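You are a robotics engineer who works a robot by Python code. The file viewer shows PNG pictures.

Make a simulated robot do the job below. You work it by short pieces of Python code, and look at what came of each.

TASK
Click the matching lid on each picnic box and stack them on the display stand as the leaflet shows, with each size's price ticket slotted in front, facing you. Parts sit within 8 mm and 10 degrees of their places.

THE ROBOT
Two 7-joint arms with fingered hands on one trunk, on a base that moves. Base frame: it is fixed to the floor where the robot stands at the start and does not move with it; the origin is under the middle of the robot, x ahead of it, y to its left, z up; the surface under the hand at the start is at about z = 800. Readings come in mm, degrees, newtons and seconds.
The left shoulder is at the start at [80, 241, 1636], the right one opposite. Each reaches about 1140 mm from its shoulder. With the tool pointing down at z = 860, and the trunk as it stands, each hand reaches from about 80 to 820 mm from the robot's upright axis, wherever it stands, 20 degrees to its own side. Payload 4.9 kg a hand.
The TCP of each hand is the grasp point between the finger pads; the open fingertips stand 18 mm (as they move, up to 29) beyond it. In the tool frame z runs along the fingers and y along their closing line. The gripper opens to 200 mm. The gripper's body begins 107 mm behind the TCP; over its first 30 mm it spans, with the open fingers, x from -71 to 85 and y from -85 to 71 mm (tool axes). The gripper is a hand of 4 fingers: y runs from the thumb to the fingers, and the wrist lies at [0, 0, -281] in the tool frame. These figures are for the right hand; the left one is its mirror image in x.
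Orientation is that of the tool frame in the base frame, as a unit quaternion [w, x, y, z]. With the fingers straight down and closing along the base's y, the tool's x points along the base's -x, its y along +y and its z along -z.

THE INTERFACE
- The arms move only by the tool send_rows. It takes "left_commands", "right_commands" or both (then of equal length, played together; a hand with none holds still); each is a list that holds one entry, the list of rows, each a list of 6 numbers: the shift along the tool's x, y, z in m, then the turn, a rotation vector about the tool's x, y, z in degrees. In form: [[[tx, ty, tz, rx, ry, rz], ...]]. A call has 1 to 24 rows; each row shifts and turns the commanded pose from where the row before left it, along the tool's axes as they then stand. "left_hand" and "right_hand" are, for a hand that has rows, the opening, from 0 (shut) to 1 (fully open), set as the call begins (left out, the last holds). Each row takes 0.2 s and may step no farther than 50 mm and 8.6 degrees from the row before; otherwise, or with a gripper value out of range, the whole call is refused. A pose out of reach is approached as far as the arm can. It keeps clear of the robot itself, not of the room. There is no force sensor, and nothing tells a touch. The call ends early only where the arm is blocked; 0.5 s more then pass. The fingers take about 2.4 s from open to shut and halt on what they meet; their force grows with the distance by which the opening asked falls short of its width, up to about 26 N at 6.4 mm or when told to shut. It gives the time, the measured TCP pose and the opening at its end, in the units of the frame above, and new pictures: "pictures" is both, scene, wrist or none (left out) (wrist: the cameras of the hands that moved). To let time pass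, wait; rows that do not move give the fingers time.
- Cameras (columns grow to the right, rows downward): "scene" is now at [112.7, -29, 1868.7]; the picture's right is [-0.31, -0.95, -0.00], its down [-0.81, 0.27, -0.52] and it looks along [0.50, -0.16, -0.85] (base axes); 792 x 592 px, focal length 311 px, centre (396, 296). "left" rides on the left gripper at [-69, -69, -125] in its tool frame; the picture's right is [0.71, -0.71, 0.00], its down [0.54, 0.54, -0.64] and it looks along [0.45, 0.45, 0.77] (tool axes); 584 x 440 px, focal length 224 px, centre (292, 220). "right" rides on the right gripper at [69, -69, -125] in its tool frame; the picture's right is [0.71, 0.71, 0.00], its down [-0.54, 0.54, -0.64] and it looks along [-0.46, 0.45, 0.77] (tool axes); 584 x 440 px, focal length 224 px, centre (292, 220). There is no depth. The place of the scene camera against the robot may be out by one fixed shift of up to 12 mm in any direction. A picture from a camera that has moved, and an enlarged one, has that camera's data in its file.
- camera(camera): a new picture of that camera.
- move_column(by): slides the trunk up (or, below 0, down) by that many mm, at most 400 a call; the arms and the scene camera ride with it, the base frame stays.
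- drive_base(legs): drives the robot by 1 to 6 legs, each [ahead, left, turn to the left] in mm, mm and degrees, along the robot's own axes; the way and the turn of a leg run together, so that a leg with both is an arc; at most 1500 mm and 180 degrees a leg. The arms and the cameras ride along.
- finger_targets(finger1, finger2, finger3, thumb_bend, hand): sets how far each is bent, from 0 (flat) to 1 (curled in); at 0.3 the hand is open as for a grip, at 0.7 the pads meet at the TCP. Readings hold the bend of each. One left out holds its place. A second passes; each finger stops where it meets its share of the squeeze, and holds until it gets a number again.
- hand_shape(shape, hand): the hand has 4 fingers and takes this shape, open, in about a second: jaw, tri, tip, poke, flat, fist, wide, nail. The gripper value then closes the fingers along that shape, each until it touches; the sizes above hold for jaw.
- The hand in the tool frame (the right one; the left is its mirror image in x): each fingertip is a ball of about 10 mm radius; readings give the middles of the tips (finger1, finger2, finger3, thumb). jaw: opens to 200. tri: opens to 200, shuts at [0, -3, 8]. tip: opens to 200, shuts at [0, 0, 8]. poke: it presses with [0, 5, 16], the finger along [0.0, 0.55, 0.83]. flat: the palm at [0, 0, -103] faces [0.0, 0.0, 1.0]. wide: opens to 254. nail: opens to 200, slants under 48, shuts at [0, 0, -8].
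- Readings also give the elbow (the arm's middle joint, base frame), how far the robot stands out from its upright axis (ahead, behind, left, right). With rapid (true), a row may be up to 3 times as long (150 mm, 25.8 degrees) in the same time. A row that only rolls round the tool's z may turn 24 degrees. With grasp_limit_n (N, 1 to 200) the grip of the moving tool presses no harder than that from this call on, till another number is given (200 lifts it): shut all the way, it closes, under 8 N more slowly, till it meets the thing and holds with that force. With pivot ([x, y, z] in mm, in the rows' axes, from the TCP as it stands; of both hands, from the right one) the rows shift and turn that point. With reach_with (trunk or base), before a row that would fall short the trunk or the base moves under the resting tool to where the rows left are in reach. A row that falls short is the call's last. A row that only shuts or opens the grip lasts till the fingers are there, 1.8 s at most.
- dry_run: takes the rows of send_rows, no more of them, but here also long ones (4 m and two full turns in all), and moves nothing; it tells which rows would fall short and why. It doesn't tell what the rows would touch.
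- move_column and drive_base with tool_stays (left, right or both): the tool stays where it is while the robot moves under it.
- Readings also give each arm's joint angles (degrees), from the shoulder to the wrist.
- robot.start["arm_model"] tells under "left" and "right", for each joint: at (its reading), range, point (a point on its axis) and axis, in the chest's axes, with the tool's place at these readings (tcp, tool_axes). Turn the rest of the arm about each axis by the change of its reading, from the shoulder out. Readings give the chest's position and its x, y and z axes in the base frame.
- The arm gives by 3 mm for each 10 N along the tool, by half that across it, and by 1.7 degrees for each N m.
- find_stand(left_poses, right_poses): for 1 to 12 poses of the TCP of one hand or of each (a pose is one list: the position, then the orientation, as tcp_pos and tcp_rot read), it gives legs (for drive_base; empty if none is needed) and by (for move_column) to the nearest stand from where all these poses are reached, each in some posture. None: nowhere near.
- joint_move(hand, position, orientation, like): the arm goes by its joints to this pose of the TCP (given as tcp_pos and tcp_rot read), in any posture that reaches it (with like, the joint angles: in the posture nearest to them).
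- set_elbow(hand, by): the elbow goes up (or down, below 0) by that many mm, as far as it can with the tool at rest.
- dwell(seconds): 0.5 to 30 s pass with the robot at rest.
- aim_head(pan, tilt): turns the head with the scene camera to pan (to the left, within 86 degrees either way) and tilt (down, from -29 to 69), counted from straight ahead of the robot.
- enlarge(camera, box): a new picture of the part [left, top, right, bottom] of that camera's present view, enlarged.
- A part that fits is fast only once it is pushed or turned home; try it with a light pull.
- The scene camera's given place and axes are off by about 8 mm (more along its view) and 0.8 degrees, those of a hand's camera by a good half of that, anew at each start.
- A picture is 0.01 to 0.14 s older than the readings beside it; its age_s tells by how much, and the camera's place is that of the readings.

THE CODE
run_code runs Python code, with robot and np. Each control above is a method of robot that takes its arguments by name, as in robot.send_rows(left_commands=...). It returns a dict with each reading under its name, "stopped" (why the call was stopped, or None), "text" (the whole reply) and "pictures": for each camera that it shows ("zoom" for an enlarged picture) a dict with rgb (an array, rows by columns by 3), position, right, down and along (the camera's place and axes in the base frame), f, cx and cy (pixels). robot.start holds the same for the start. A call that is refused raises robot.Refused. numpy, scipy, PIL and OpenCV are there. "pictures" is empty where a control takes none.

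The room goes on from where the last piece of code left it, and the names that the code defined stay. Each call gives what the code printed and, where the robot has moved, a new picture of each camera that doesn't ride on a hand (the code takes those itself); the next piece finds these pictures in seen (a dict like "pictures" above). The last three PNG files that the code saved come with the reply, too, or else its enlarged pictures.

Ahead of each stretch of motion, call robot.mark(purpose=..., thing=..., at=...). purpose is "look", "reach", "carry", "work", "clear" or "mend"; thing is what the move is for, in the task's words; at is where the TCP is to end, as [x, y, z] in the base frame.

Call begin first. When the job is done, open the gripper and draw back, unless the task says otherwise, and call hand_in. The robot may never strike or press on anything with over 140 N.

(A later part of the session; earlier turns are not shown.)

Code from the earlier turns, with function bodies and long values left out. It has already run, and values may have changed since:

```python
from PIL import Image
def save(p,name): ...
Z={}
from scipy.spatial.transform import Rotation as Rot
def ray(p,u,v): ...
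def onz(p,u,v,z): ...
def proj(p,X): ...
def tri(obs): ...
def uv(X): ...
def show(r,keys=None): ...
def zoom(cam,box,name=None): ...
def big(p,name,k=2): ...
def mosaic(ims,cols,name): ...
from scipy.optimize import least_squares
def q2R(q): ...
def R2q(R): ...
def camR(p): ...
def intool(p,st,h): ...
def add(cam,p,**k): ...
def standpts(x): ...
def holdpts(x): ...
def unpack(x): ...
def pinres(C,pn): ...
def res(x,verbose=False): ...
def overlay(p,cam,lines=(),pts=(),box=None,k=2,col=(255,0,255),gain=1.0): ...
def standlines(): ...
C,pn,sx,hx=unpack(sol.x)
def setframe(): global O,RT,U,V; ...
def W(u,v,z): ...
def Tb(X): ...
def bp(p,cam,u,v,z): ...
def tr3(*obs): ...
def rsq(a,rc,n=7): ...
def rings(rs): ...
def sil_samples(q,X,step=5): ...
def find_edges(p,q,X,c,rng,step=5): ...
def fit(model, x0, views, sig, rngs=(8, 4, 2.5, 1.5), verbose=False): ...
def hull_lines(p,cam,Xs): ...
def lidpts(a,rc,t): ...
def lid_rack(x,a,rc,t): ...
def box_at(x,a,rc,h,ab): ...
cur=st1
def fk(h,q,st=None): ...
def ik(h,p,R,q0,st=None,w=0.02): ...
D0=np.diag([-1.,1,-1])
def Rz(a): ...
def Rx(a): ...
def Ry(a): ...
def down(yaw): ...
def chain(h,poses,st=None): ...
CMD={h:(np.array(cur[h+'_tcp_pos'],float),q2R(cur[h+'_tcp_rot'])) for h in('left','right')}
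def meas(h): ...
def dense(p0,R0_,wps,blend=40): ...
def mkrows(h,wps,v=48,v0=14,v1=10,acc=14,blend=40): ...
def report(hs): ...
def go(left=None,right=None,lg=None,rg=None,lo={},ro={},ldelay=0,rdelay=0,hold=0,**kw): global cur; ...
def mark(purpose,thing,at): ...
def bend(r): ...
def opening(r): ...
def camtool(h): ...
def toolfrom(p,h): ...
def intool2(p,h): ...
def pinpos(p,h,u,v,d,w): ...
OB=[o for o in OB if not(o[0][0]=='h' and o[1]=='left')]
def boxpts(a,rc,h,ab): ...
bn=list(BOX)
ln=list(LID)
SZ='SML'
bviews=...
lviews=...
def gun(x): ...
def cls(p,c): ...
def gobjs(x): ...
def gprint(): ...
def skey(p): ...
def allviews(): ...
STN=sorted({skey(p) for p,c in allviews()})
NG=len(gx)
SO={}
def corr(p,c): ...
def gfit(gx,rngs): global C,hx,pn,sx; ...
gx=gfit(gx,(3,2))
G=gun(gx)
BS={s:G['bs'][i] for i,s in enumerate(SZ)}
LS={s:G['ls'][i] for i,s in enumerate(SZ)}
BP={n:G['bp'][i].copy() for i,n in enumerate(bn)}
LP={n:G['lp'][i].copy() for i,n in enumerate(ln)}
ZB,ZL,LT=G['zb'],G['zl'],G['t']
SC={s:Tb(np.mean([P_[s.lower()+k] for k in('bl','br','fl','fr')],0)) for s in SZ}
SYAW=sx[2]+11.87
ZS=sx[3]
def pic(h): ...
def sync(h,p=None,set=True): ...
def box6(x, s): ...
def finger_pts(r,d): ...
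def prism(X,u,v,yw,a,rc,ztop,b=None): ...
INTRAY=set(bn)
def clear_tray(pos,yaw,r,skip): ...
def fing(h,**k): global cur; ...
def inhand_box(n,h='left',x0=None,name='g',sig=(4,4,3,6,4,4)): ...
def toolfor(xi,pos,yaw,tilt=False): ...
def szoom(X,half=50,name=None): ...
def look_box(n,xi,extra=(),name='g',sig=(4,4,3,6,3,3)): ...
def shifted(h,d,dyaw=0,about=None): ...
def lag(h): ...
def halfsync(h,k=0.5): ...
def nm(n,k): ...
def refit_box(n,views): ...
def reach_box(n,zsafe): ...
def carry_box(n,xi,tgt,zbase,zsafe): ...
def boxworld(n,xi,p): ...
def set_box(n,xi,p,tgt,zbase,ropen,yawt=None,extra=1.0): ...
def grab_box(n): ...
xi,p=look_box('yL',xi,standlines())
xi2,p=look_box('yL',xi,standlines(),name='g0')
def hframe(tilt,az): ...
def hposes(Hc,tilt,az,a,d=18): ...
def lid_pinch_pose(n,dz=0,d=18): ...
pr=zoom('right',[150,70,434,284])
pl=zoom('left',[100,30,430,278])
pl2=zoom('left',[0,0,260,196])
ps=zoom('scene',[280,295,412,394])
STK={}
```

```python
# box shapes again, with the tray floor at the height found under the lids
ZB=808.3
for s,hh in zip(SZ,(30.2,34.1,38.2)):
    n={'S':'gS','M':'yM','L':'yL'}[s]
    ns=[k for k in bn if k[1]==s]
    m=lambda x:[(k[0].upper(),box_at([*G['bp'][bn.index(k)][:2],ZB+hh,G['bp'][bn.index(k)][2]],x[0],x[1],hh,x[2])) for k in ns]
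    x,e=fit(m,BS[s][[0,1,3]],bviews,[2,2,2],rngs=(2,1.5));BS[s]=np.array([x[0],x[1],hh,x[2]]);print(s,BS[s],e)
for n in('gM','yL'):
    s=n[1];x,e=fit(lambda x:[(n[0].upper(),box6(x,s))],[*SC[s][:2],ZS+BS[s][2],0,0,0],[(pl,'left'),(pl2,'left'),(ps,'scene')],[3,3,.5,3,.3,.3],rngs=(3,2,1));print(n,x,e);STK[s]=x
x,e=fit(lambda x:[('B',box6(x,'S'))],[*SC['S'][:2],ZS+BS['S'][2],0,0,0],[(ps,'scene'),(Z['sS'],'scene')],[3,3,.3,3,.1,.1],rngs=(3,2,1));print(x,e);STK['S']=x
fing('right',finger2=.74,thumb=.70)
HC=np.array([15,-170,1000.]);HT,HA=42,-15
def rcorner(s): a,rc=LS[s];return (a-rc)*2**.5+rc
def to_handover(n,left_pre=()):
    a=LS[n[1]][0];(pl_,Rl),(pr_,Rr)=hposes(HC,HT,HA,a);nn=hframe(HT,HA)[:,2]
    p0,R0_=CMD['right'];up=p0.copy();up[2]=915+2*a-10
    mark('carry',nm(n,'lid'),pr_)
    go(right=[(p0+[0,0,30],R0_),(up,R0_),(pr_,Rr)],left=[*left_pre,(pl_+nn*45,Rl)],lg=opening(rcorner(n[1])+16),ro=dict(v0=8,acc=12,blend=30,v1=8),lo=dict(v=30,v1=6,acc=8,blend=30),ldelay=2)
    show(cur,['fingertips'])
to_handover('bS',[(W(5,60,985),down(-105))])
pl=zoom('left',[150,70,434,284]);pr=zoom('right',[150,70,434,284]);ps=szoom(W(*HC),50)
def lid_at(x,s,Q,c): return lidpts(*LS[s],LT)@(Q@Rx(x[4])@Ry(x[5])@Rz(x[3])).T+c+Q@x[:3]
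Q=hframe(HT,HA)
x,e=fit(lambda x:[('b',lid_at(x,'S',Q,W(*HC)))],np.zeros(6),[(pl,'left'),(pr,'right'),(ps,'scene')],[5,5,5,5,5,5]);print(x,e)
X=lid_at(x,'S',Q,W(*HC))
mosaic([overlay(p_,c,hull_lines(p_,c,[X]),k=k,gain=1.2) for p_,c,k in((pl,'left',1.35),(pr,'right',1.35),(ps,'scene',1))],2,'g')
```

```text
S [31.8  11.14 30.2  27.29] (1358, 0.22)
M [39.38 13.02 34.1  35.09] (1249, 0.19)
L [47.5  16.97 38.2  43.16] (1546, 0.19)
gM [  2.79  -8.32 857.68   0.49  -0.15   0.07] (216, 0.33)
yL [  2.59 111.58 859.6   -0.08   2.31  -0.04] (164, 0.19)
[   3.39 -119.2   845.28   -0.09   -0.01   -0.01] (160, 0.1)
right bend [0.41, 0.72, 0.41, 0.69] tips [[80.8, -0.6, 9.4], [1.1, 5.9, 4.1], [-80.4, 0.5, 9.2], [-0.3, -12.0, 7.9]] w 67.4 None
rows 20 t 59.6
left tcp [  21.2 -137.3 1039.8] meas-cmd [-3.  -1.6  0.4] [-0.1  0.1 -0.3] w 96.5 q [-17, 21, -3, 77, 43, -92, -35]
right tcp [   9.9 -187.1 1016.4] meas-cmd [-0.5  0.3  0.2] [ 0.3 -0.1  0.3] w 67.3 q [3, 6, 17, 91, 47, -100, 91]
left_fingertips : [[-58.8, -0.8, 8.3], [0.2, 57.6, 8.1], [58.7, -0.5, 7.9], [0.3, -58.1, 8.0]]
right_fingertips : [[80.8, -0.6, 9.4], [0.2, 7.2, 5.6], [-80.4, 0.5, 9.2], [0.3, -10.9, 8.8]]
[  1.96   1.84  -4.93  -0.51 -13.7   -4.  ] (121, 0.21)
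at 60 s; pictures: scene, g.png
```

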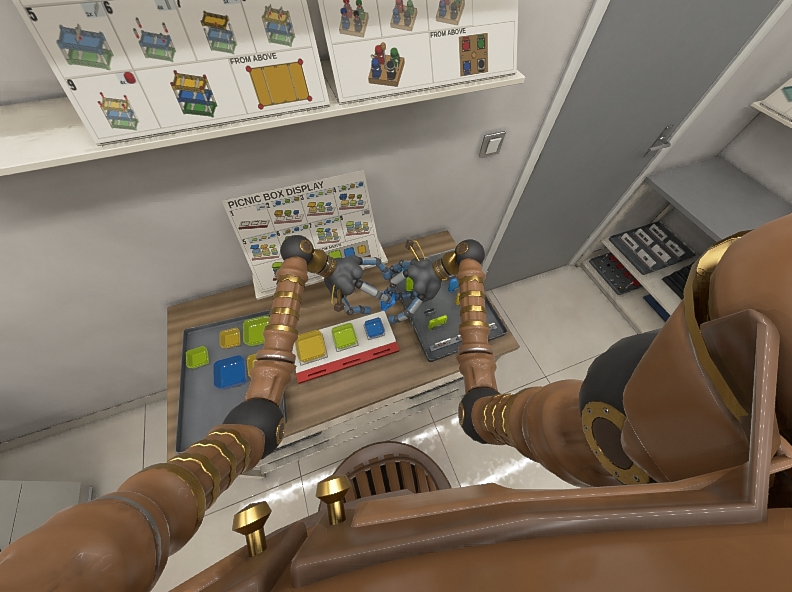

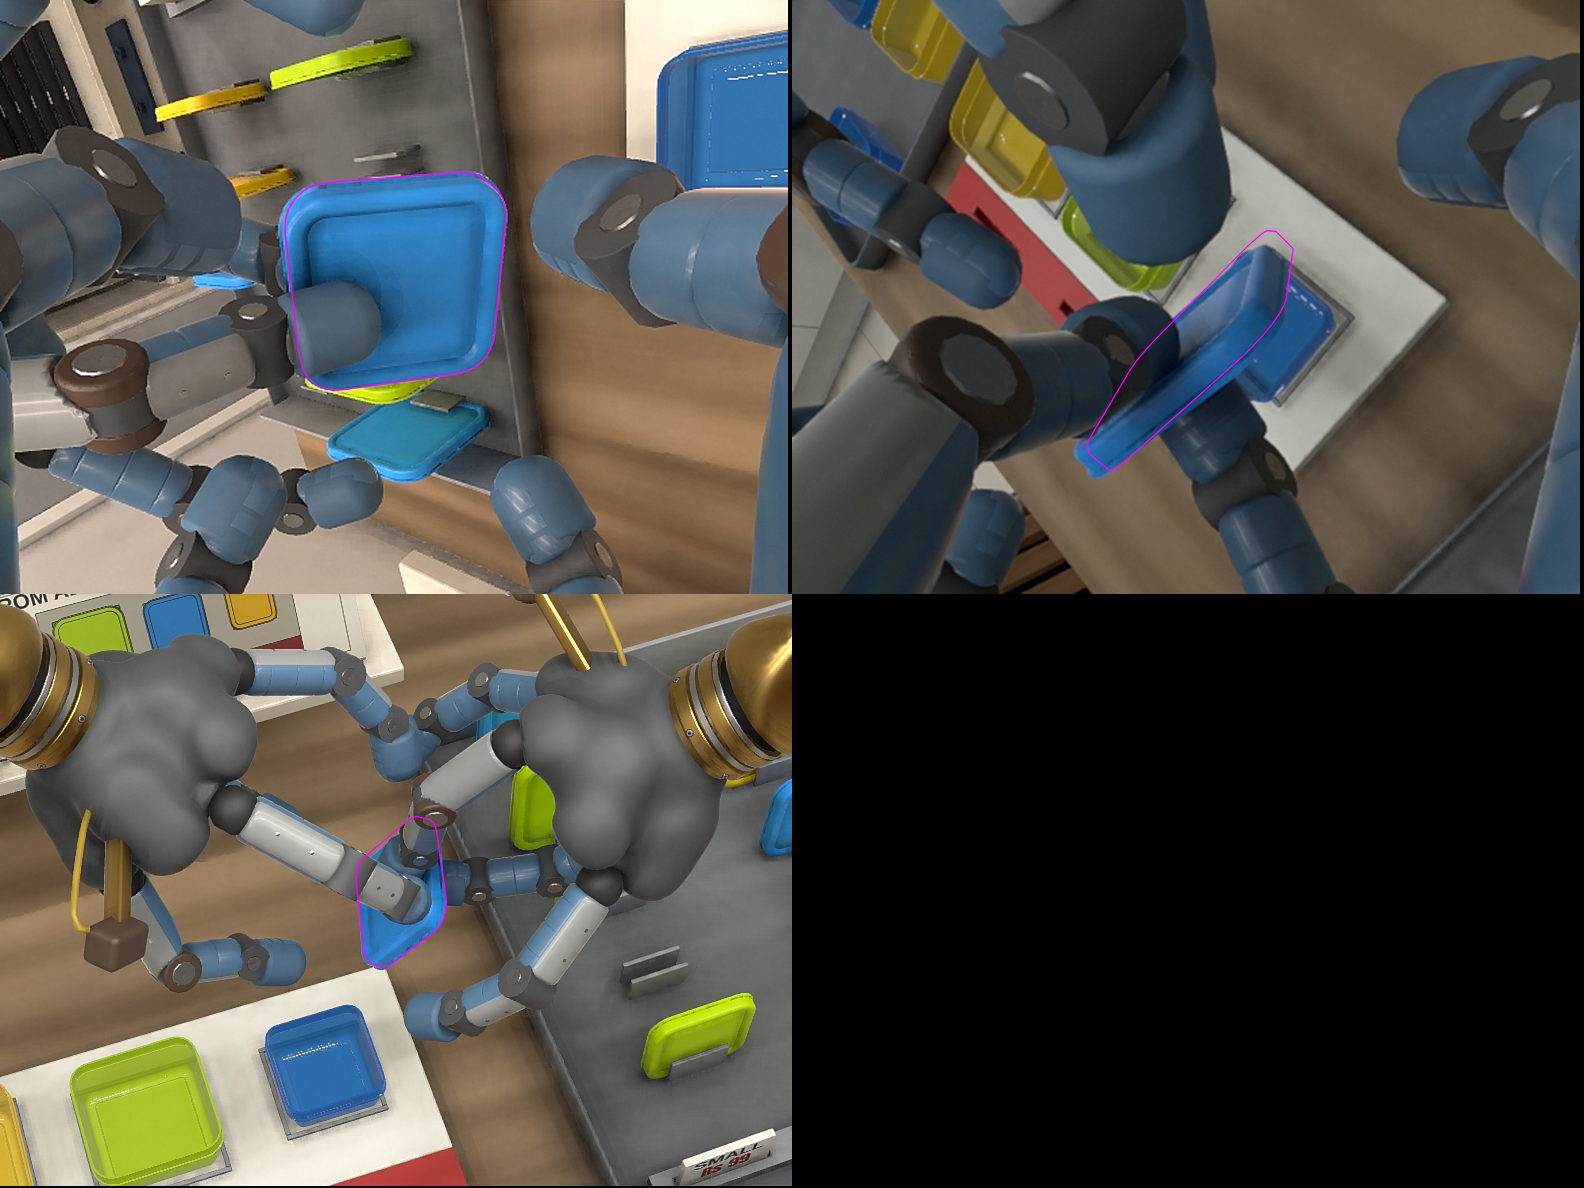

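```python
pR=pic('right');big(pR,'r')
pl=zoom('left',[230,110,360,230]);pr=zoom('right',[230,140,360,260]);ps=szoom(W(*HC),36)
for x0 in([2,2,-5,0,-14,-4],[0,2,-5,0,-16,0]):
    x,e=fit(lambda x:[('b',lid_at(x,'S',Q,W(*HC)))],x0,[(pl,'left'),(pr,'right'),(ps,'scene')],[5,5,5,5,5,5],rngs=(5,3,2,1));print(x,e)
X=lid_at(x,'S',Q,W(*HC))
mosaic([overlay(p_,c,hull_lines(p_,c,[X]),k=k,gain=1.2) for p_,c,k in((pl,'left',1.35),(pr,'right',1.35),(ps,'scene',1))],2,'g')
```

```text
[  1.98   1.9   -4.97  -0.43 -13.63  -3.95] (116, 0.19)
[  1.97   1.88  -4.95  -0.42 -13.6   -3.93] (116, 0.19)
at 60 s; pictures: r.png, g.png
```

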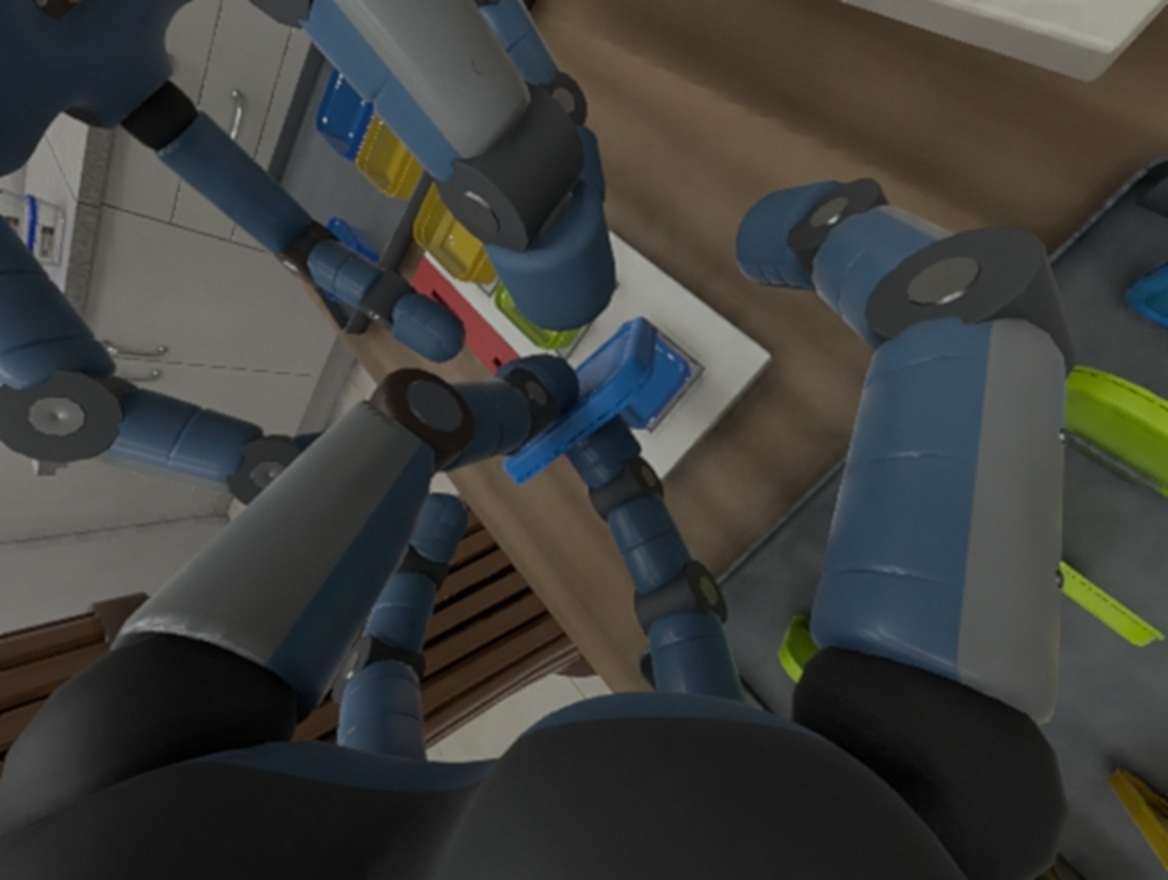

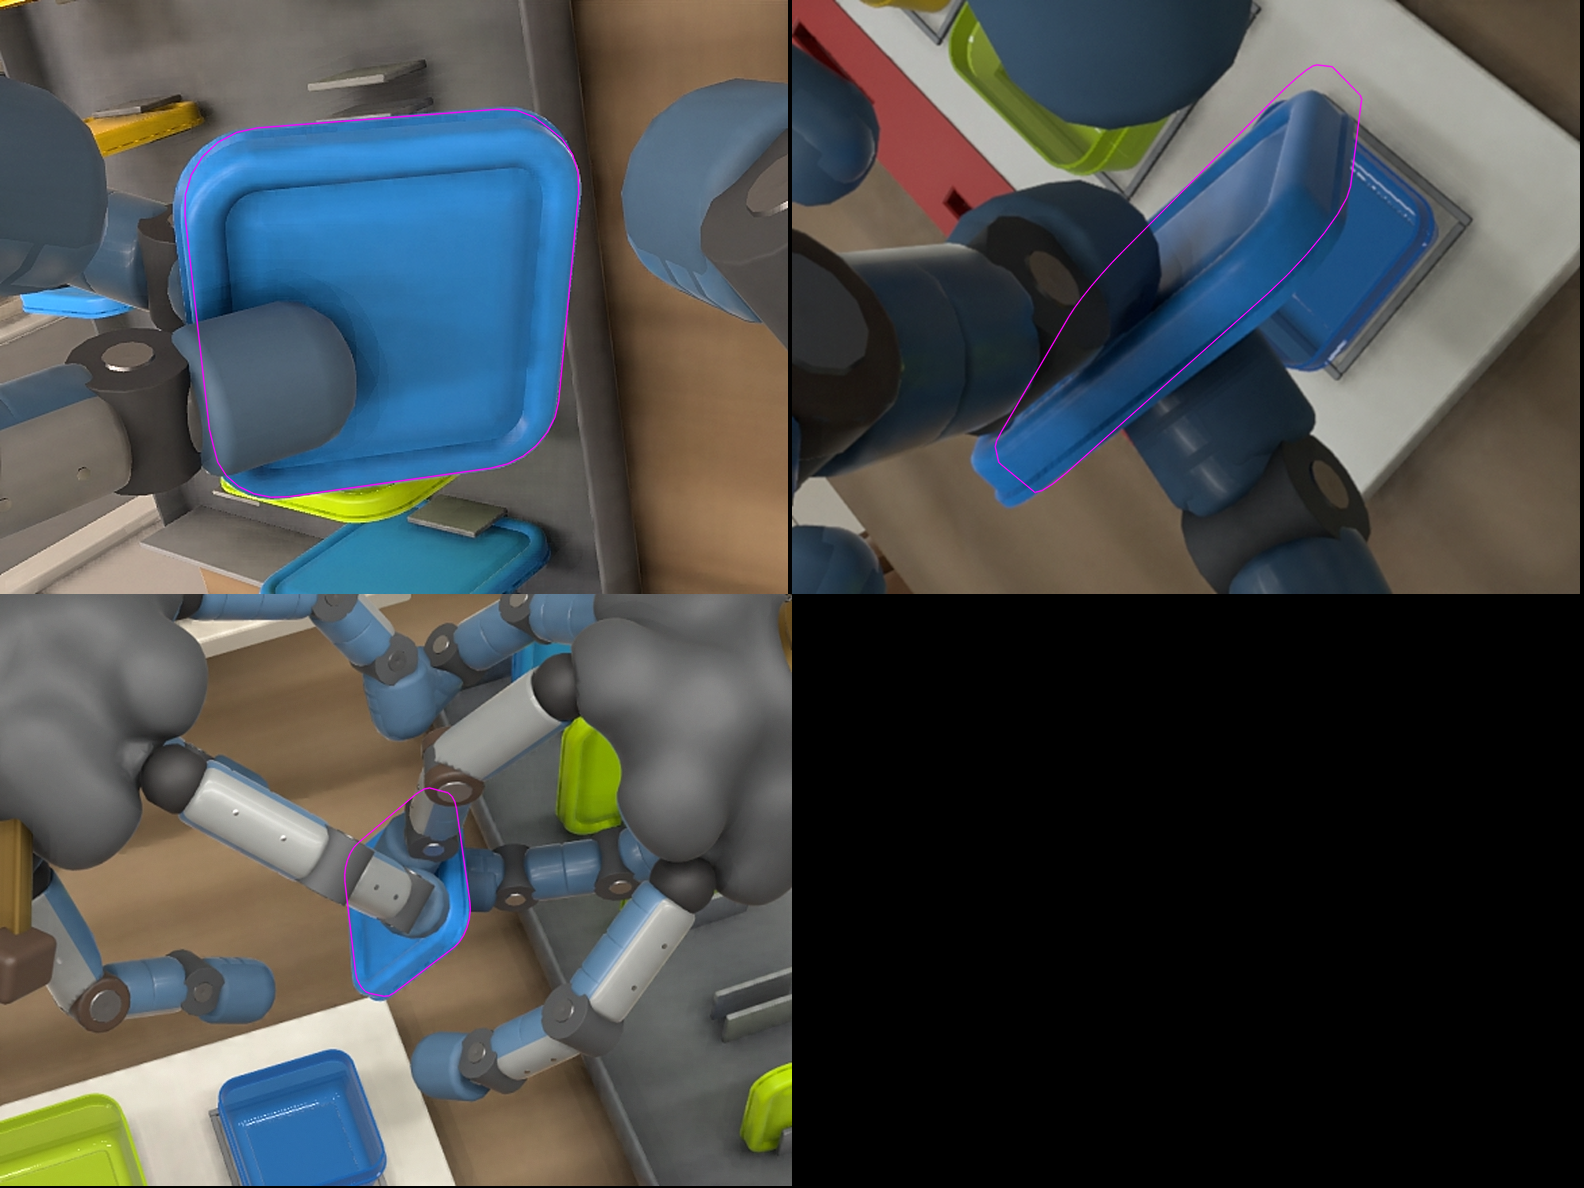

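```python
def lidpts(a,rc,t): return rings([(a-2.6,rc-2.6,t/2),(a-.8,rc-.8,t/2-1.6),(a,rc,-t/2+1.5),(a,rc,-t/2)])
def lidfit(n,Q,c,views,x0=None,sig=(5,5,5,6,8,8),rngs=(6,4,2,1),name='g',extra=()):
    s=n[1];m=lambda x:[(n[0].upper(),lid_at(x,s,Q,c))]+([('b',lid_at(x,s,Q,c))] if n[0]=='b' else [])
    x,e=fit(m,np.zeros(6) if x0 is None else x0,views,sig,rngs=rngs);print(n,'lid',x,e);X=lid_at(x,s,Q,c)
    mosaic([overlay(p_,c_,hull_lines(p_,c_,[X])+list(extra),k=1.1 if c_!='scene' else 1.1,gain=1.2,box=None if c_!='scene' else (104,76,688,516)) for p_,c_ in views],3,name)
    return x,c+Q@x[:3],Q@Rx(x[4])@Ry(x[5])@Rz(x[3])
x,lc,lQ=lidfit('bS',Q,W(*HC),[(pl,'left'),(pr,'right'),(ps,'scene')],[-1,2,-3,0,-12,-2])
t,R=toolfrom(pr,'right');print('in right tool',R.T@(lc-t),R.T@lQ[:,2])
```

```text
bS lid [  1.82   2.56  -4.73  -0.43 -13.55  -5.05] (201, 0.21)
in right tool [ 3.14  5.53 24.74] [-0.09 -0.97  0.24]
at 60 s; pictures: g.png
```

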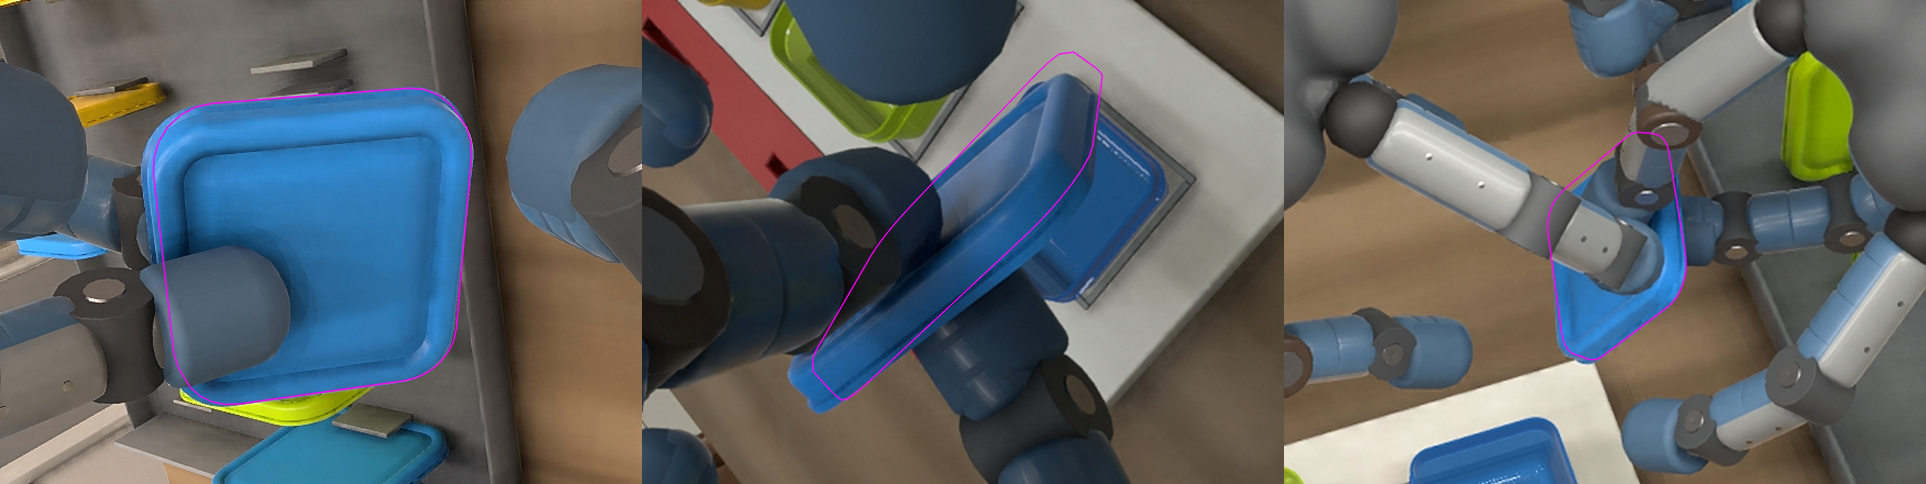

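```python
def score(M,views,tol=0.6):
    sc=0
    for c,X in M:
        for p,cam in views:
            q=corr(p,C[cam]) if cam else p;mmpx=((X.mean(0)-q['position'])@q['along'])/q['f'];uvp=proj(q,X)
            for i,j,t,n,e in find_edges(p,q,X,c,max(3,1.5/mmpx),step=max(2,2/mmpx)):
                d=((uvp[i]*(1-t)+uvp[j]*t-e)@n)*mmpx;sc+=np.exp(-(d/tol)**2)
    return sc
rng_=np.random.default_rng(0)
def multifit(m,x0,views,sig,N=12,spread=None,rngs=(5,3,1.5,1)):
    out=[];x0=np.array(x0,float);spread=np.array(sig)*.6 if spread is None else np.array(spread)
    for k in range(N):
        x,e=fit(m,x0+(k>0)*rng_.normal(size=len(x0))*spread,views,sig,rngs=rngs);out.append((score(m(x),views),x,e))
    out.sort(key=lambda o:-o[0])
    for o in out[:3]: print('  ',round(o[0],1),o[1],o[2])
    return out[0][1]
def lidfit(n,Q,c,views,x0=None,sig=(5,5,5,6,8,8),N=12,name='g',extra=(),spread=(3,2,3,2,5,4)):
    s=n[1];m=lambda x:[(n[0].upper(),lid_at(x,s,Q,c))]+([('b',lid_at(x,s,Q,c))] if n[0]=='b' else [])
    x=multifit(m,np.zeros(6) if x0 is None else x0,views,sig,N,spread);X=lid_at(x,s,Q,c)
    mosaic([overlay(p_,c_,hull_lines(p_,c_,[X])+list(extra),k=1.1,gain=1.2,box=None if c_!='scene' else (104,76,688,516)) for p_,c_ in views],3,name)
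    return x,c+Q@x[:3],Q@Rx(x[4])@Ry(x[5])@Rz(x[3])
import time;t0=time.time()
x,lc,lQ=lidfit('bS',Q,W(*HC),[(pl,'left'),(pr,'right'),(ps,'scene')],[-1,0,-2,0,-12,-2],N=20)
t,R=toolfrom(pr,'right');print('in right tool',R.T@(lc-t),R.T@lQ[:,2],time.time()-t0)
```

```text
213.8 [  1.75   2.47  -4.56  -0.43 -13.51  -5.18] (199, 0.19)
   211.9 [  1.69   2.38  -4.42  -0.34 -13.36  -5.18] (197, 0.2)
   211.7 [  1.83   2.58  -4.75  -0.49 -13.73  -5.22] (204, 0.19)
in right tool [ 3.07  5.35 24.65] [-0.09 -0.97  0.24] 30.336606979370117
at 60 s; pictures: g.png
```

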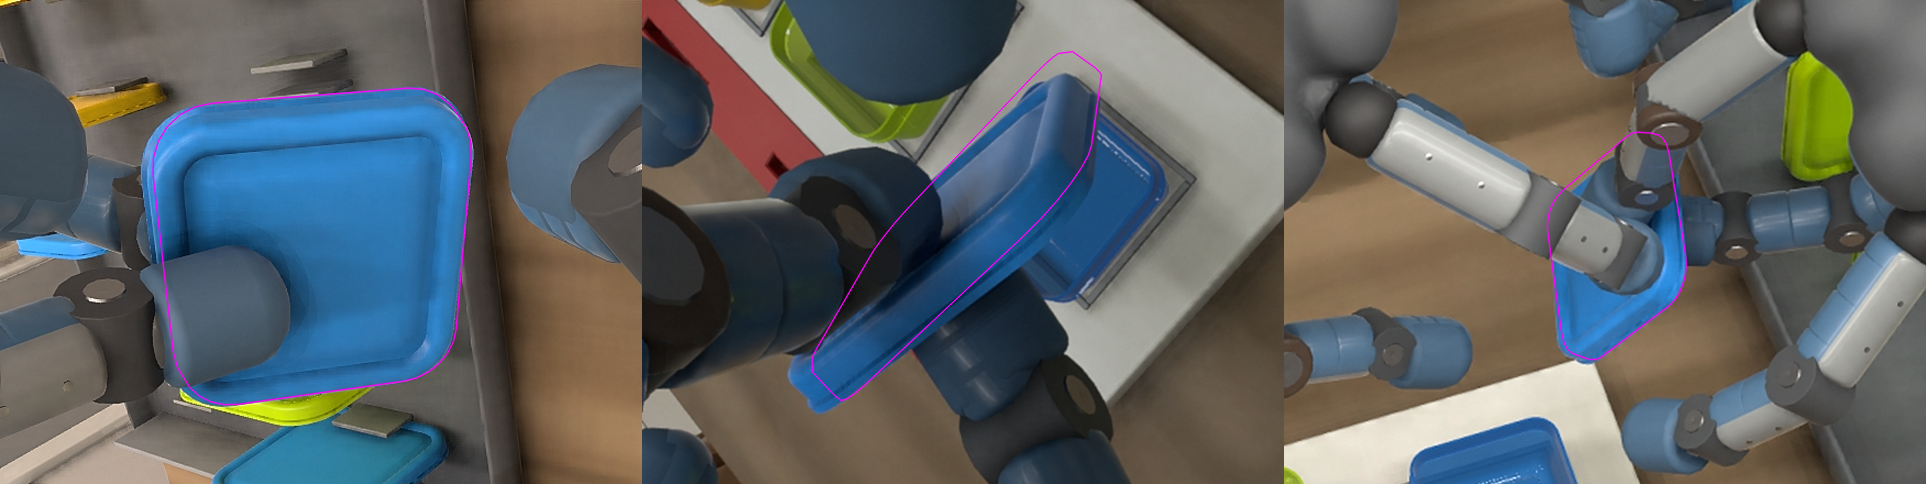

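```python
Z['HL1']=zoom('left',[170,0,420,190]);Z['HL2']=zoom('left',[200,150,450,340]);Z['HL3']=zoom('left',[340,0,584,184]);Z['HR1']=zoom('right',[190,90,400,250]);Z['HR2']=zoom('right',[384,120,584,440])
rack=[o[1] for o,k in zip(gobjs(gx)[9:],ln) if k!='bS']
def vis(p,c,Xs):
    q=corr(p,C[c]);return [X for X in Xs if ((X-q['position'])@q['along']).min()>20]
mosaic([overlay(Z[k],c,hull_lines(Z[k],c,vis(Z[k],c,rack))+vis(Z[k],c,[np.array(l) for l in standlines()]),k=1.3,gain=1.2) for k,c in(('HL1','left'),('HL2','left'),('HL3','left'),('HR1','right'))],2,'g')
```

```text
at 60 s; pictures: g.png
```

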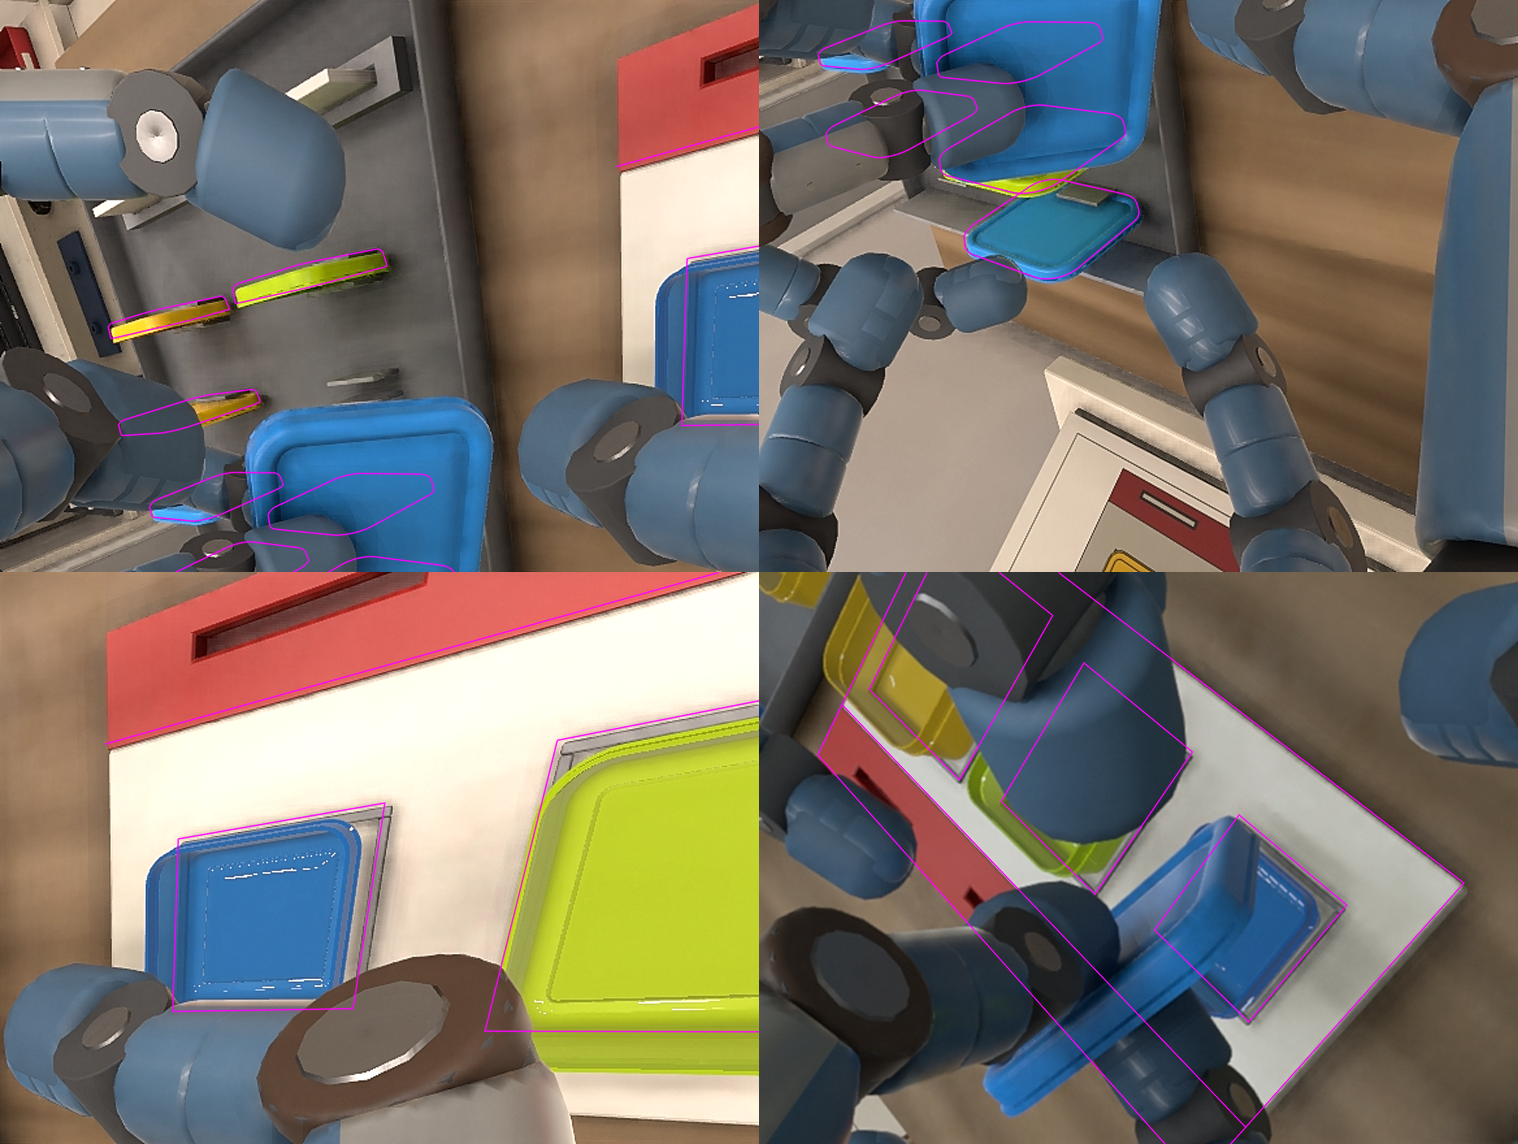

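```python
mp=lambda x,y,ox,oy:((x-ox)/1.3,(y-oy)/1.3)
add('left',Z['HL3'],wr=mp(109,749,0,572),fr=mp(107,633,0,572),sfl=mp(393,806,0,572),mfr=mp(562,742,0,572))
add('right',Z['HR1'],br=mp(1467,885,759,572),sbr=mp(1347,908,759,572),sfr=mp(1249,1025,759,572),mfr=mp(1097,893,759,572))
for k in('HL1','HL2','HR2'): Z[k]['skip']={'bS','gM'} if k!='HR2' else {'bS'}
Z['HL2']['skip']={'bS','gM','gL','yL','yM'};Z['HL1']['skip']={'bS','gM','gL','yL','bM'}
lviews+=[(Z['HL1'],'left'),(Z['HL2'],'left'),(Z['HR2'],'right')]
def gfit(gx,rngs):
    global C,pn,sx,hx,STN
    old=list(STN);STN=old+sorted({skey(p) for p,c in allviews()}-set(old));gx=np.r_[gx,np.zeros(6*(len(STN)-len(old)))]
    def setso(x):
        for k,o in zip(STN,x[NG:].reshape(-1,6)): SO[k]=o
    for rg in rngs:
        C=unpack(gx)[0];E=[];setso(gx)
        for oi,(c,X,kind) in enumerate(gobjs(gx)):
            for p,cam in (bviews if kind=='b' else lviews):
                if kind=='l' and (bn+ln)[oi] in p.get('skip',()): continue
                q=corr(p,C[cam]);dist=(X.mean(0)-q['position'])@q['along']
                if ((X-q['position'])@q['along']).min()<20: continue
                mmpx=dist/q['f'];e=find_edges(p,q,X,c,max(3,rg/mmpx),step=max(3,5/mmpx))
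                if len(e)>3: E.append((oi,p,cam,mmpx,*[np.array(v) for v in zip(*e)]))
        g0=gx.copy()
        def f(x):
            setso(x);M=gobjs(x);Cc=unpack(x)[0];out=[res(x[:44])];Q={};e_=[]
            for oi,p,cam,mmpx,i,j,t,n,e in E:
                if id(p) not in Q: Q[id(p)]=corr(p,Cc[cam])
                uvp=proj(Q[id(p)],M[oi][1]);e_.append((((uvp[i]*(1-t[:,None])+uvp[j]*t[:,None])-e)*n).sum(1)*mmpx)
            e_=np.concatenate(e_);e_=e_/np.sqrt(1+np.abs(e_)/0.7)/2.5;out[0]=out[0]/np.sqrt(1+np.abs(out[0])/3)
            return np.concatenate(out+[e_,(x-g0)[44:NG]/10,(x[NG:].reshape(-1,6)/[.25,.25,.25,.03,.03,.03]).ravel()])
        s=least_squares(f,gx,max_nfev=6);gx=s.x;setso(gx)
        print(rg,len(s.fun),s.cost)
    C,pn,sx,hx=unpack(gx);return gx
gx=gfit(gx,(4,2));G=gun(gx);gprint();print(np.array(pinres(C,pn)))
for n_,cam,p_,u_,v_ in OB[-8:]: print(n_,cam,proj(corr(p_,C[cam]),standpts(sx)[n_])[0]-(u_,v_))
x,lc,lQ=lidfit('bS',Q,W(*HC),[(pl,'left'),(pr,'right'),(ps,'scene')],[-1,0,-2,0,-12,-2],N=6)
```

```text
4 5987 82.14798262022694
2 5926 68.86048177437584
{'scene': array([ 5.34,  4.36,  3.78,  0.12,  0.83, -0.98]), 'left': array([ 0.66, -0.5 ,  3.18,  0.15,  0.28,  0.16]), 'right': array([ 5.06, -0.61,  1.3 , -0.2 , -0.09, -0.25])}
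[[106.52 -19.1   10.1 ]
 [ 93.14 -58.22  10.87]]
[ 796.45 -251.93  -11.98  818.21  179.48   65.72  103.48   68.17 -117.86   -7.85  113.06   32.1    40.06   48.14]
[ 582.5  -637.39  -10.64  815.07  134.91    9.09]
{'yL': [-121.3, 489.3, -3.7], 'gM': [-126.4, 391.7, -5.4], 'bS': [-16.7, 495.8, -19.9], 'gS': [95.2, 488.2, 2.9], 'yS': [133.2, 377.5, -3.4], 'bL': [3.5, 384.6, -1.8], 'gL': [128.1, 279.7, -4.5], 'yM': [-1.7, 286.8, -0.2], 'bM': [-145.2, 296.0, -3.4]}
[[31.8  10.92 31.9  26.36]
 [39.36 13.23 35.95 34.41]
 [47.41 16.61 40.29 42.31]]
{'gS': [-54.3, -344.2, 1.2], 'bS': [7.7, -342.8, 1.2], 'gM': [69.2, -341.1, 1.1], 'gL': [131.0, -339.7, 1.4], 'bL': [193.4, -338.0, 1.4], 'yS': [-50.7, -494.2, 1.2], 'yM': [11.1, -492.5, 1.2], 'bM': [73.1, -491.0, 1.3], 'yL': [134.8, -489.4, 1.3]}
[[34.38 13.04]
 [42.49 16.64]
 [50.55 20.21]]
8.841404157663046
804.0981858751252
806.0153914659908
[ 0.24 -0.82  0.48 -0.82 -0.79 -0.1   0.52 -0.17  0.21  0.39 -0.15  0.88 -0.22  0.17  0.68  0.19  0.02  1.17 -0.61  0.04  0.8  -0.4  -0.04  0.2  -0.14 -1.8
  0.32 -0.32  0.07  1.24 -0.97 -0.11]
wr left [-0.03 -0.19]
fr left [ 0.54 -1.89]
sfl left [-2.1   0.82]
mfr left [0.64 2.29]
br right [0.2  0.71]
sbr right [ 1.89 -0.28]
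sfr right [ 1.73 -0.59]
mfr right [0.37 2.26]
   244.9 [  0.03   1.62  -4.11  -0.42 -13.24  -2.73] (245, 0.24)
   244.7 [  0.02   1.59  -4.08  -0.4  -13.22  -2.75] (244, 0.23)
   244.4 [  0.04   1.62  -4.13  -0.4  -13.28  -2.8 ] (243, 0.23)
at 60 s; pictures: g.png
```

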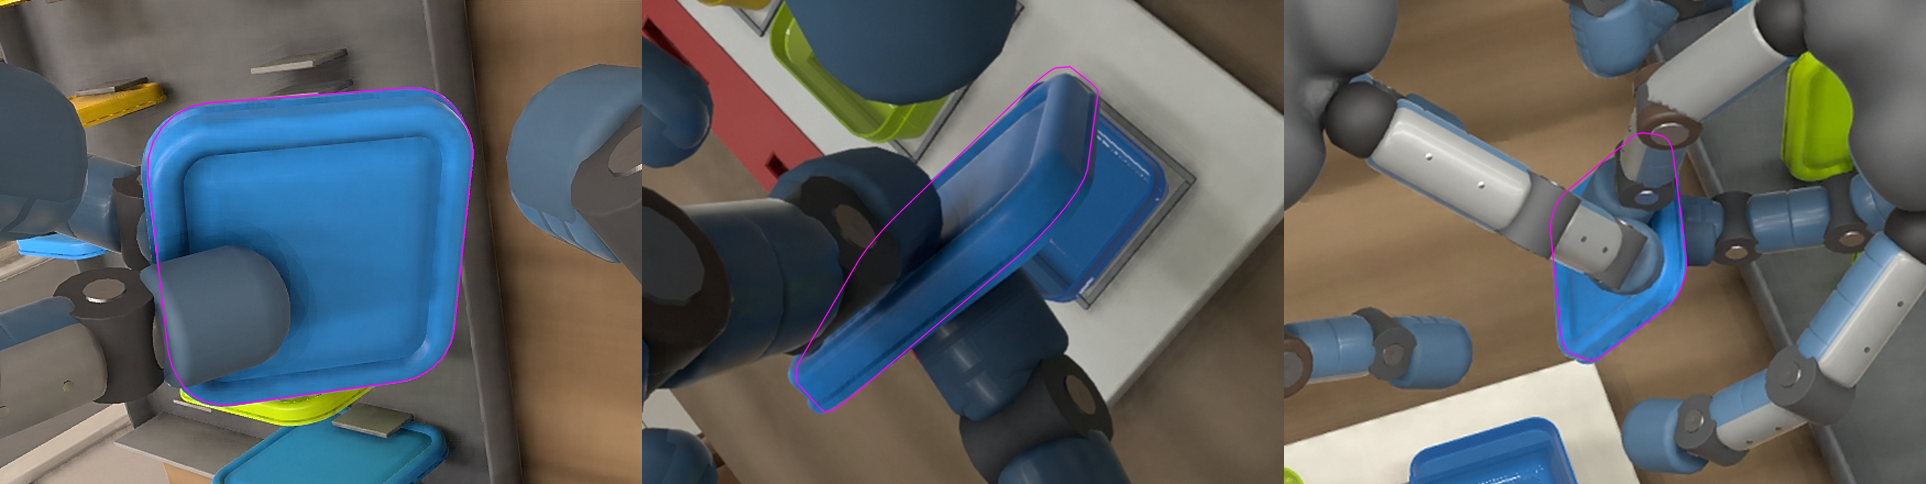

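```python
views=[(pl,'left'),(pr,'right'),(ps,'scene')];C0={k:v.copy() for k,v in C.items()}
m=lambda x:[('B',lid_at(x,'S',Q,W(*HC))),('b',lid_at(x,'S',Q,W(*HC)))]
def shiftC(d):
    out={k:v.copy() for k,v in C0.items()}
    for h in('left','right'): out[h][:3]+=d*np.array([0,-.642,.767])
    out['scene'][:3]+=d*np.array([0,.52,.853]);return out
xx=x.copy()
for d in(0,.7,1.4,2.1,2.8):
    C=shiftC(d);xx,e=fit(m,xx,views,(5,5,5,6,8,8),rngs=(3,2,1));print(d,round(score(m(xx),views),1),xx,e)
C=C0
```

```text
0 245.3 [  0.07   1.65  -4.16  -0.42 -13.28  -2.77] (244, 0.22)
0.7 249.5 [ -0.43   1.27  -3.7   -0.24 -13.08  -2.05] (263, 0.26)
1.4 259.9 [ -0.72   1.13  -3.48   0.02 -12.91  -1.22] (261, 0.22)
2.1 270.8 [ -1.15   1.    -3.12   0.19 -12.88  -0.36] (248, 0.19)
2.8 259.7 [ -1.4    0.93  -3.2    0.37 -12.52   0.05] (230, 0.15)
at 60 s; pictures: none, as the robot has not moved
```

```python
PZ=[zoom('left',[150,150,290,255]),zoom('left',[180,10,320,115]),zoom('right',[170,160,310,265]),zoom('right',[150,240,290,345]),zoom('left',[180,210,320,315]),zoom('right',[370,70,510,175])]
mosaic([np.clip(p['rgb']*1.3,0,255).astype(np.uint8) for p in PZ],2,'g')
```

```text
at 60 s; pictures: g.png
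```

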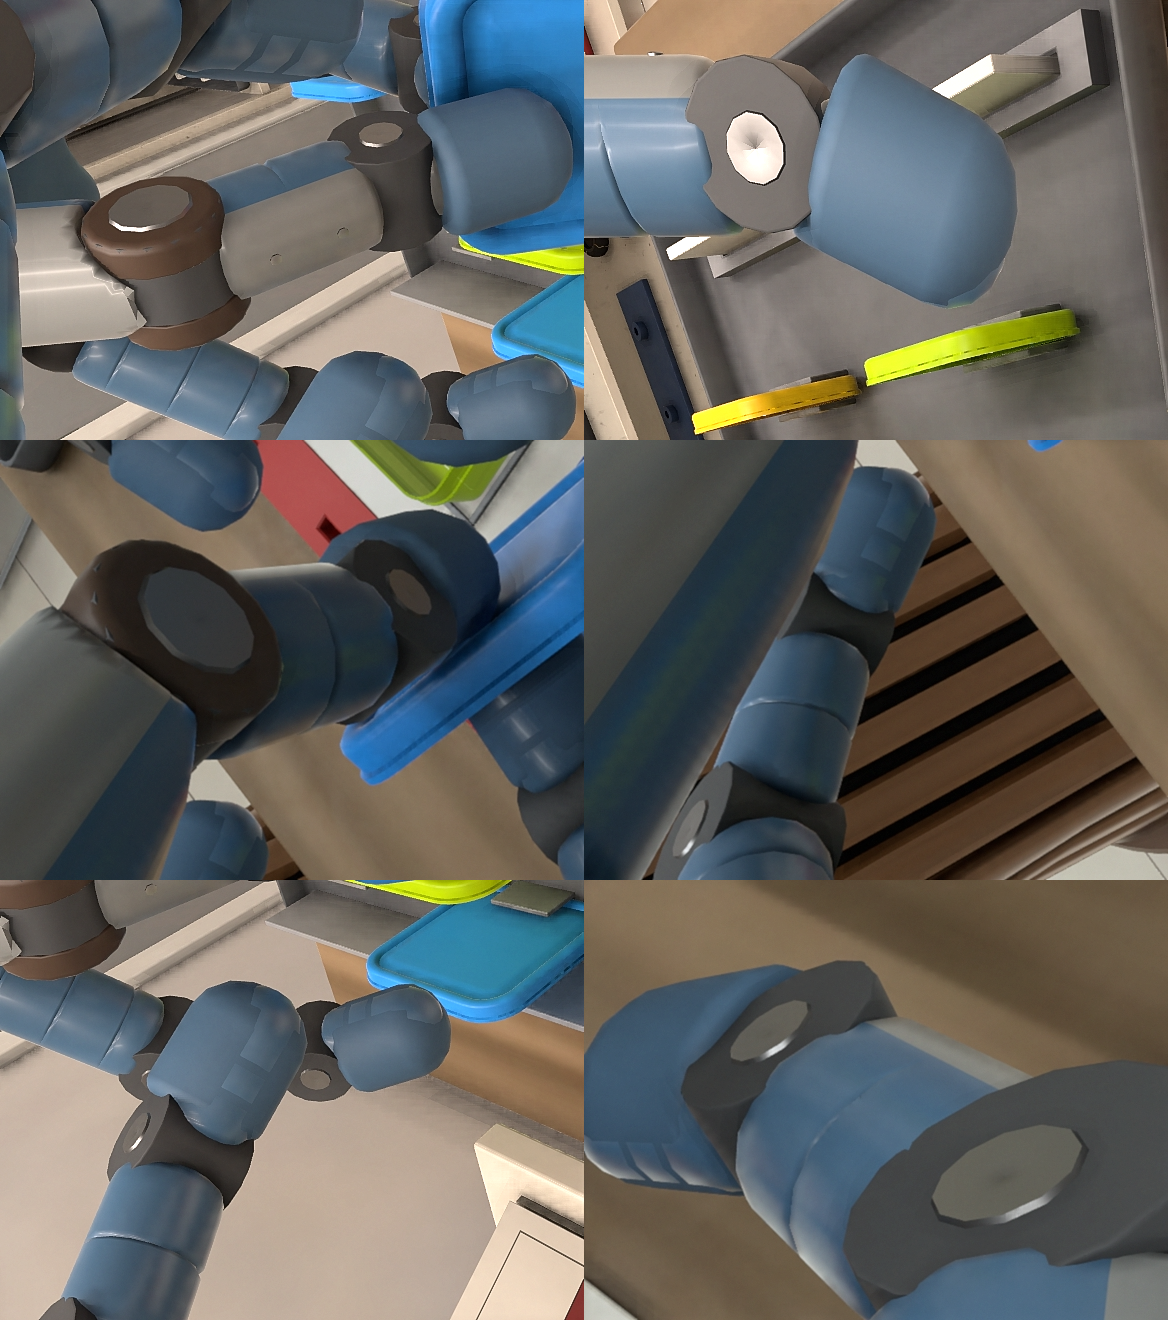

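```python
tR,RR=toolfrom(PZ[2],'right')
def f(z):
    dl,dr,r1,z1,r2,z2,r3,z3,w3=z;ax=np.array([0,-.642,.767,0,0,0]);cl,cr=C0['left']+dl*ax,C0['right']+dr*ax;out=[]
    for p,c,X,o in((PZ[4],cl,[r1+.2,-10.1,z1],(315,198)),(PZ[5],cr,[r1+.2,-10.1,z1],(185,150)),(PZ[1],cl,[-r1+.2,-10.1,z1],(173,148)),(PZ[0],cl,[-10.1,-r2,z2],(381,133)),(PZ[2],cr,[10.1,-r2,z2],(409,151)),(PZ[0],cl,[-w3,-r3,z3],(150,205)),(PZ[2],cr,[w3,-r3,z3],(197,177))):
        q=corr(p,c);X=tR+RR@np.array(X);out+=list((proj(q,X)[0]-o)*((X-q['position'])@q['along'])/q['f'])
    return np.array(out+[(w3-11.5)/1.])
s=least_squares(f,[0,0,93,-13,25,-15,45,-50,11.5]);print(s.x,s.fun,np.sqrt(np.diag(np.linalg.inv(s.jac.T@s.jac)))*.4)
```

```text
[  3.35  -0.76  91.59 -17.6   23.22 -15.56  48.56 -47.84  11.47] [ 0.17  0.25 -0.96  0.85 -0.35 -1.03  0.18 -0.32 -0.46  0.25 -0.   -0.04 -0.02 -0.01 -0.03] [0.41 0.55 0.22 0.28 0.39 0.38 0.36 0.4  0.3 ]
at 60 s; pictures: none, as the robot has not moved
```

```python
ZS=sx[3];ZB=ZL=G['zl'];LT=G['t'];LS={s:G['ls'][i] for i,s in enumerate(SZ)}
for i,n_ in enumerate(ln): LP[n_]=G['lp'][i].copy()
for n_ in INTRAY: BP[n_]=G['bp'][bn.index(n_)].copy()
P_=standpts(sx);SC={s:Tb(np.mean([P_[s.lower()+k] for k in('bl','br','fl','fr')],0)) for s in SZ};print(SC,ZS,ZB)
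m=lambda x:[('B',lid_at(x,'S',Q,W(*HC))),('b',lid_at(x,'S',Q,W(*HC)))]
xl,e=fit(m,[-1.15,1,-1,0.2,-12.9,-0.4],[(pl,'left')],(3,3,3,2,.7,.7),rngs=(2,1.5,1));print(xl,e)
lc=W(*HC)+Q@xl[:3];lQ=Q@Rx(xl[4])@Ry(xl[5])@Rz(xl[3])
def left_on_lid(lc,lQ,off): return lc+lQ[:,2]*(8.5+off),lQ@Rz(-135)@D0
halfsync('left',1)
mark('reach','small blue lid',left_on_lid(lc,lQ,0)[0])
go(left=[left_on_lid(lc,lQ,28),left_on_lid(lc,lQ,12)],lo=dict(v=20,v0=12,v1=5,acc=5,blend=12))
def hviews():
    return [(zoom('left',[205,115,379,246]),'left'),(zoom('right',[190,110,390,260]),'right'),(szoom(W(*HC),36),'scene')]
def rel_left(lc,lQ,p):
    t,R=toolfrom(p,'left');Rr=R@D0@Rz(135);print('lid in left hand (l,-e,n)',Rr.T@(lc-t),'angles z,x,y',Rot.from_matrix(Rr.T@lQ).as_euler('zxy',degrees=True))
views=hviews()
x,lc2,lQ2=lidfit('bS',lQ,lc,views,N=3,spread=(1,1,1,1,1,1));rel_left(lc2,lQ2,views[0][0])
m=lambda x:[('B',lid_at(x,'S',lQ,lc)),('b',lid_at(x,'S',lQ,lc))]
xl,e=fit(m,[0,0,0,0,0,0],views[:1],(3,3,3,2,.7,.7),rngs=(3,2,1.5,1));print('left only',xl,e);rel_left(lc+lQ@xl[:3],lQ,views[0][0])
```

```text
{'S': array([   2.79, -117.49,  820.21]), 'M': array([  3.  ,  -7.48, 820.21]), 'L': array([  3.23, 113.44, 820.21])} 818.2144204917815 806.0153914659908
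[ -0.68   0.97  -1.8    0.33 -12.82  -0.3 ] (139, 0.11)
rows 7 t 61.3
left tcp [  17.4 -155.  1007.4] meas-cmd [-1.  -1.  -2.4] [ 0.2 -0.  -0.2] w 96.5 q [-17, 21, 0, 66, 55, -85, -45]
   254.4 [ 0.12  1.1  -2.18 -0.31  0.24 -0.6 ] (219, 0.19)
   254.4 [ 0.12  1.1  -2.18 -0.31  0.24 -0.6 ] (219, 0.19)
   254.4 [ 0.12  1.1  -2.18 -0.32  0.23 -0.6 ] (219, 0.19)
lid in left hand (l,-e,n) [  0.86   0.29 -22.02] angles z,x,y [-0.19 -0.07 -0.7 ]
left only [-0.3   1.04 -1.29 -0.48 -0.08 -0.17] (116, 0.11)
lid in left hand (l,-e,n) [  0.44   0.24 -21.13] angles z,x,y [ 0.12 -0.31 -0.11]
at 61 s; pictures: scene, g.png
```

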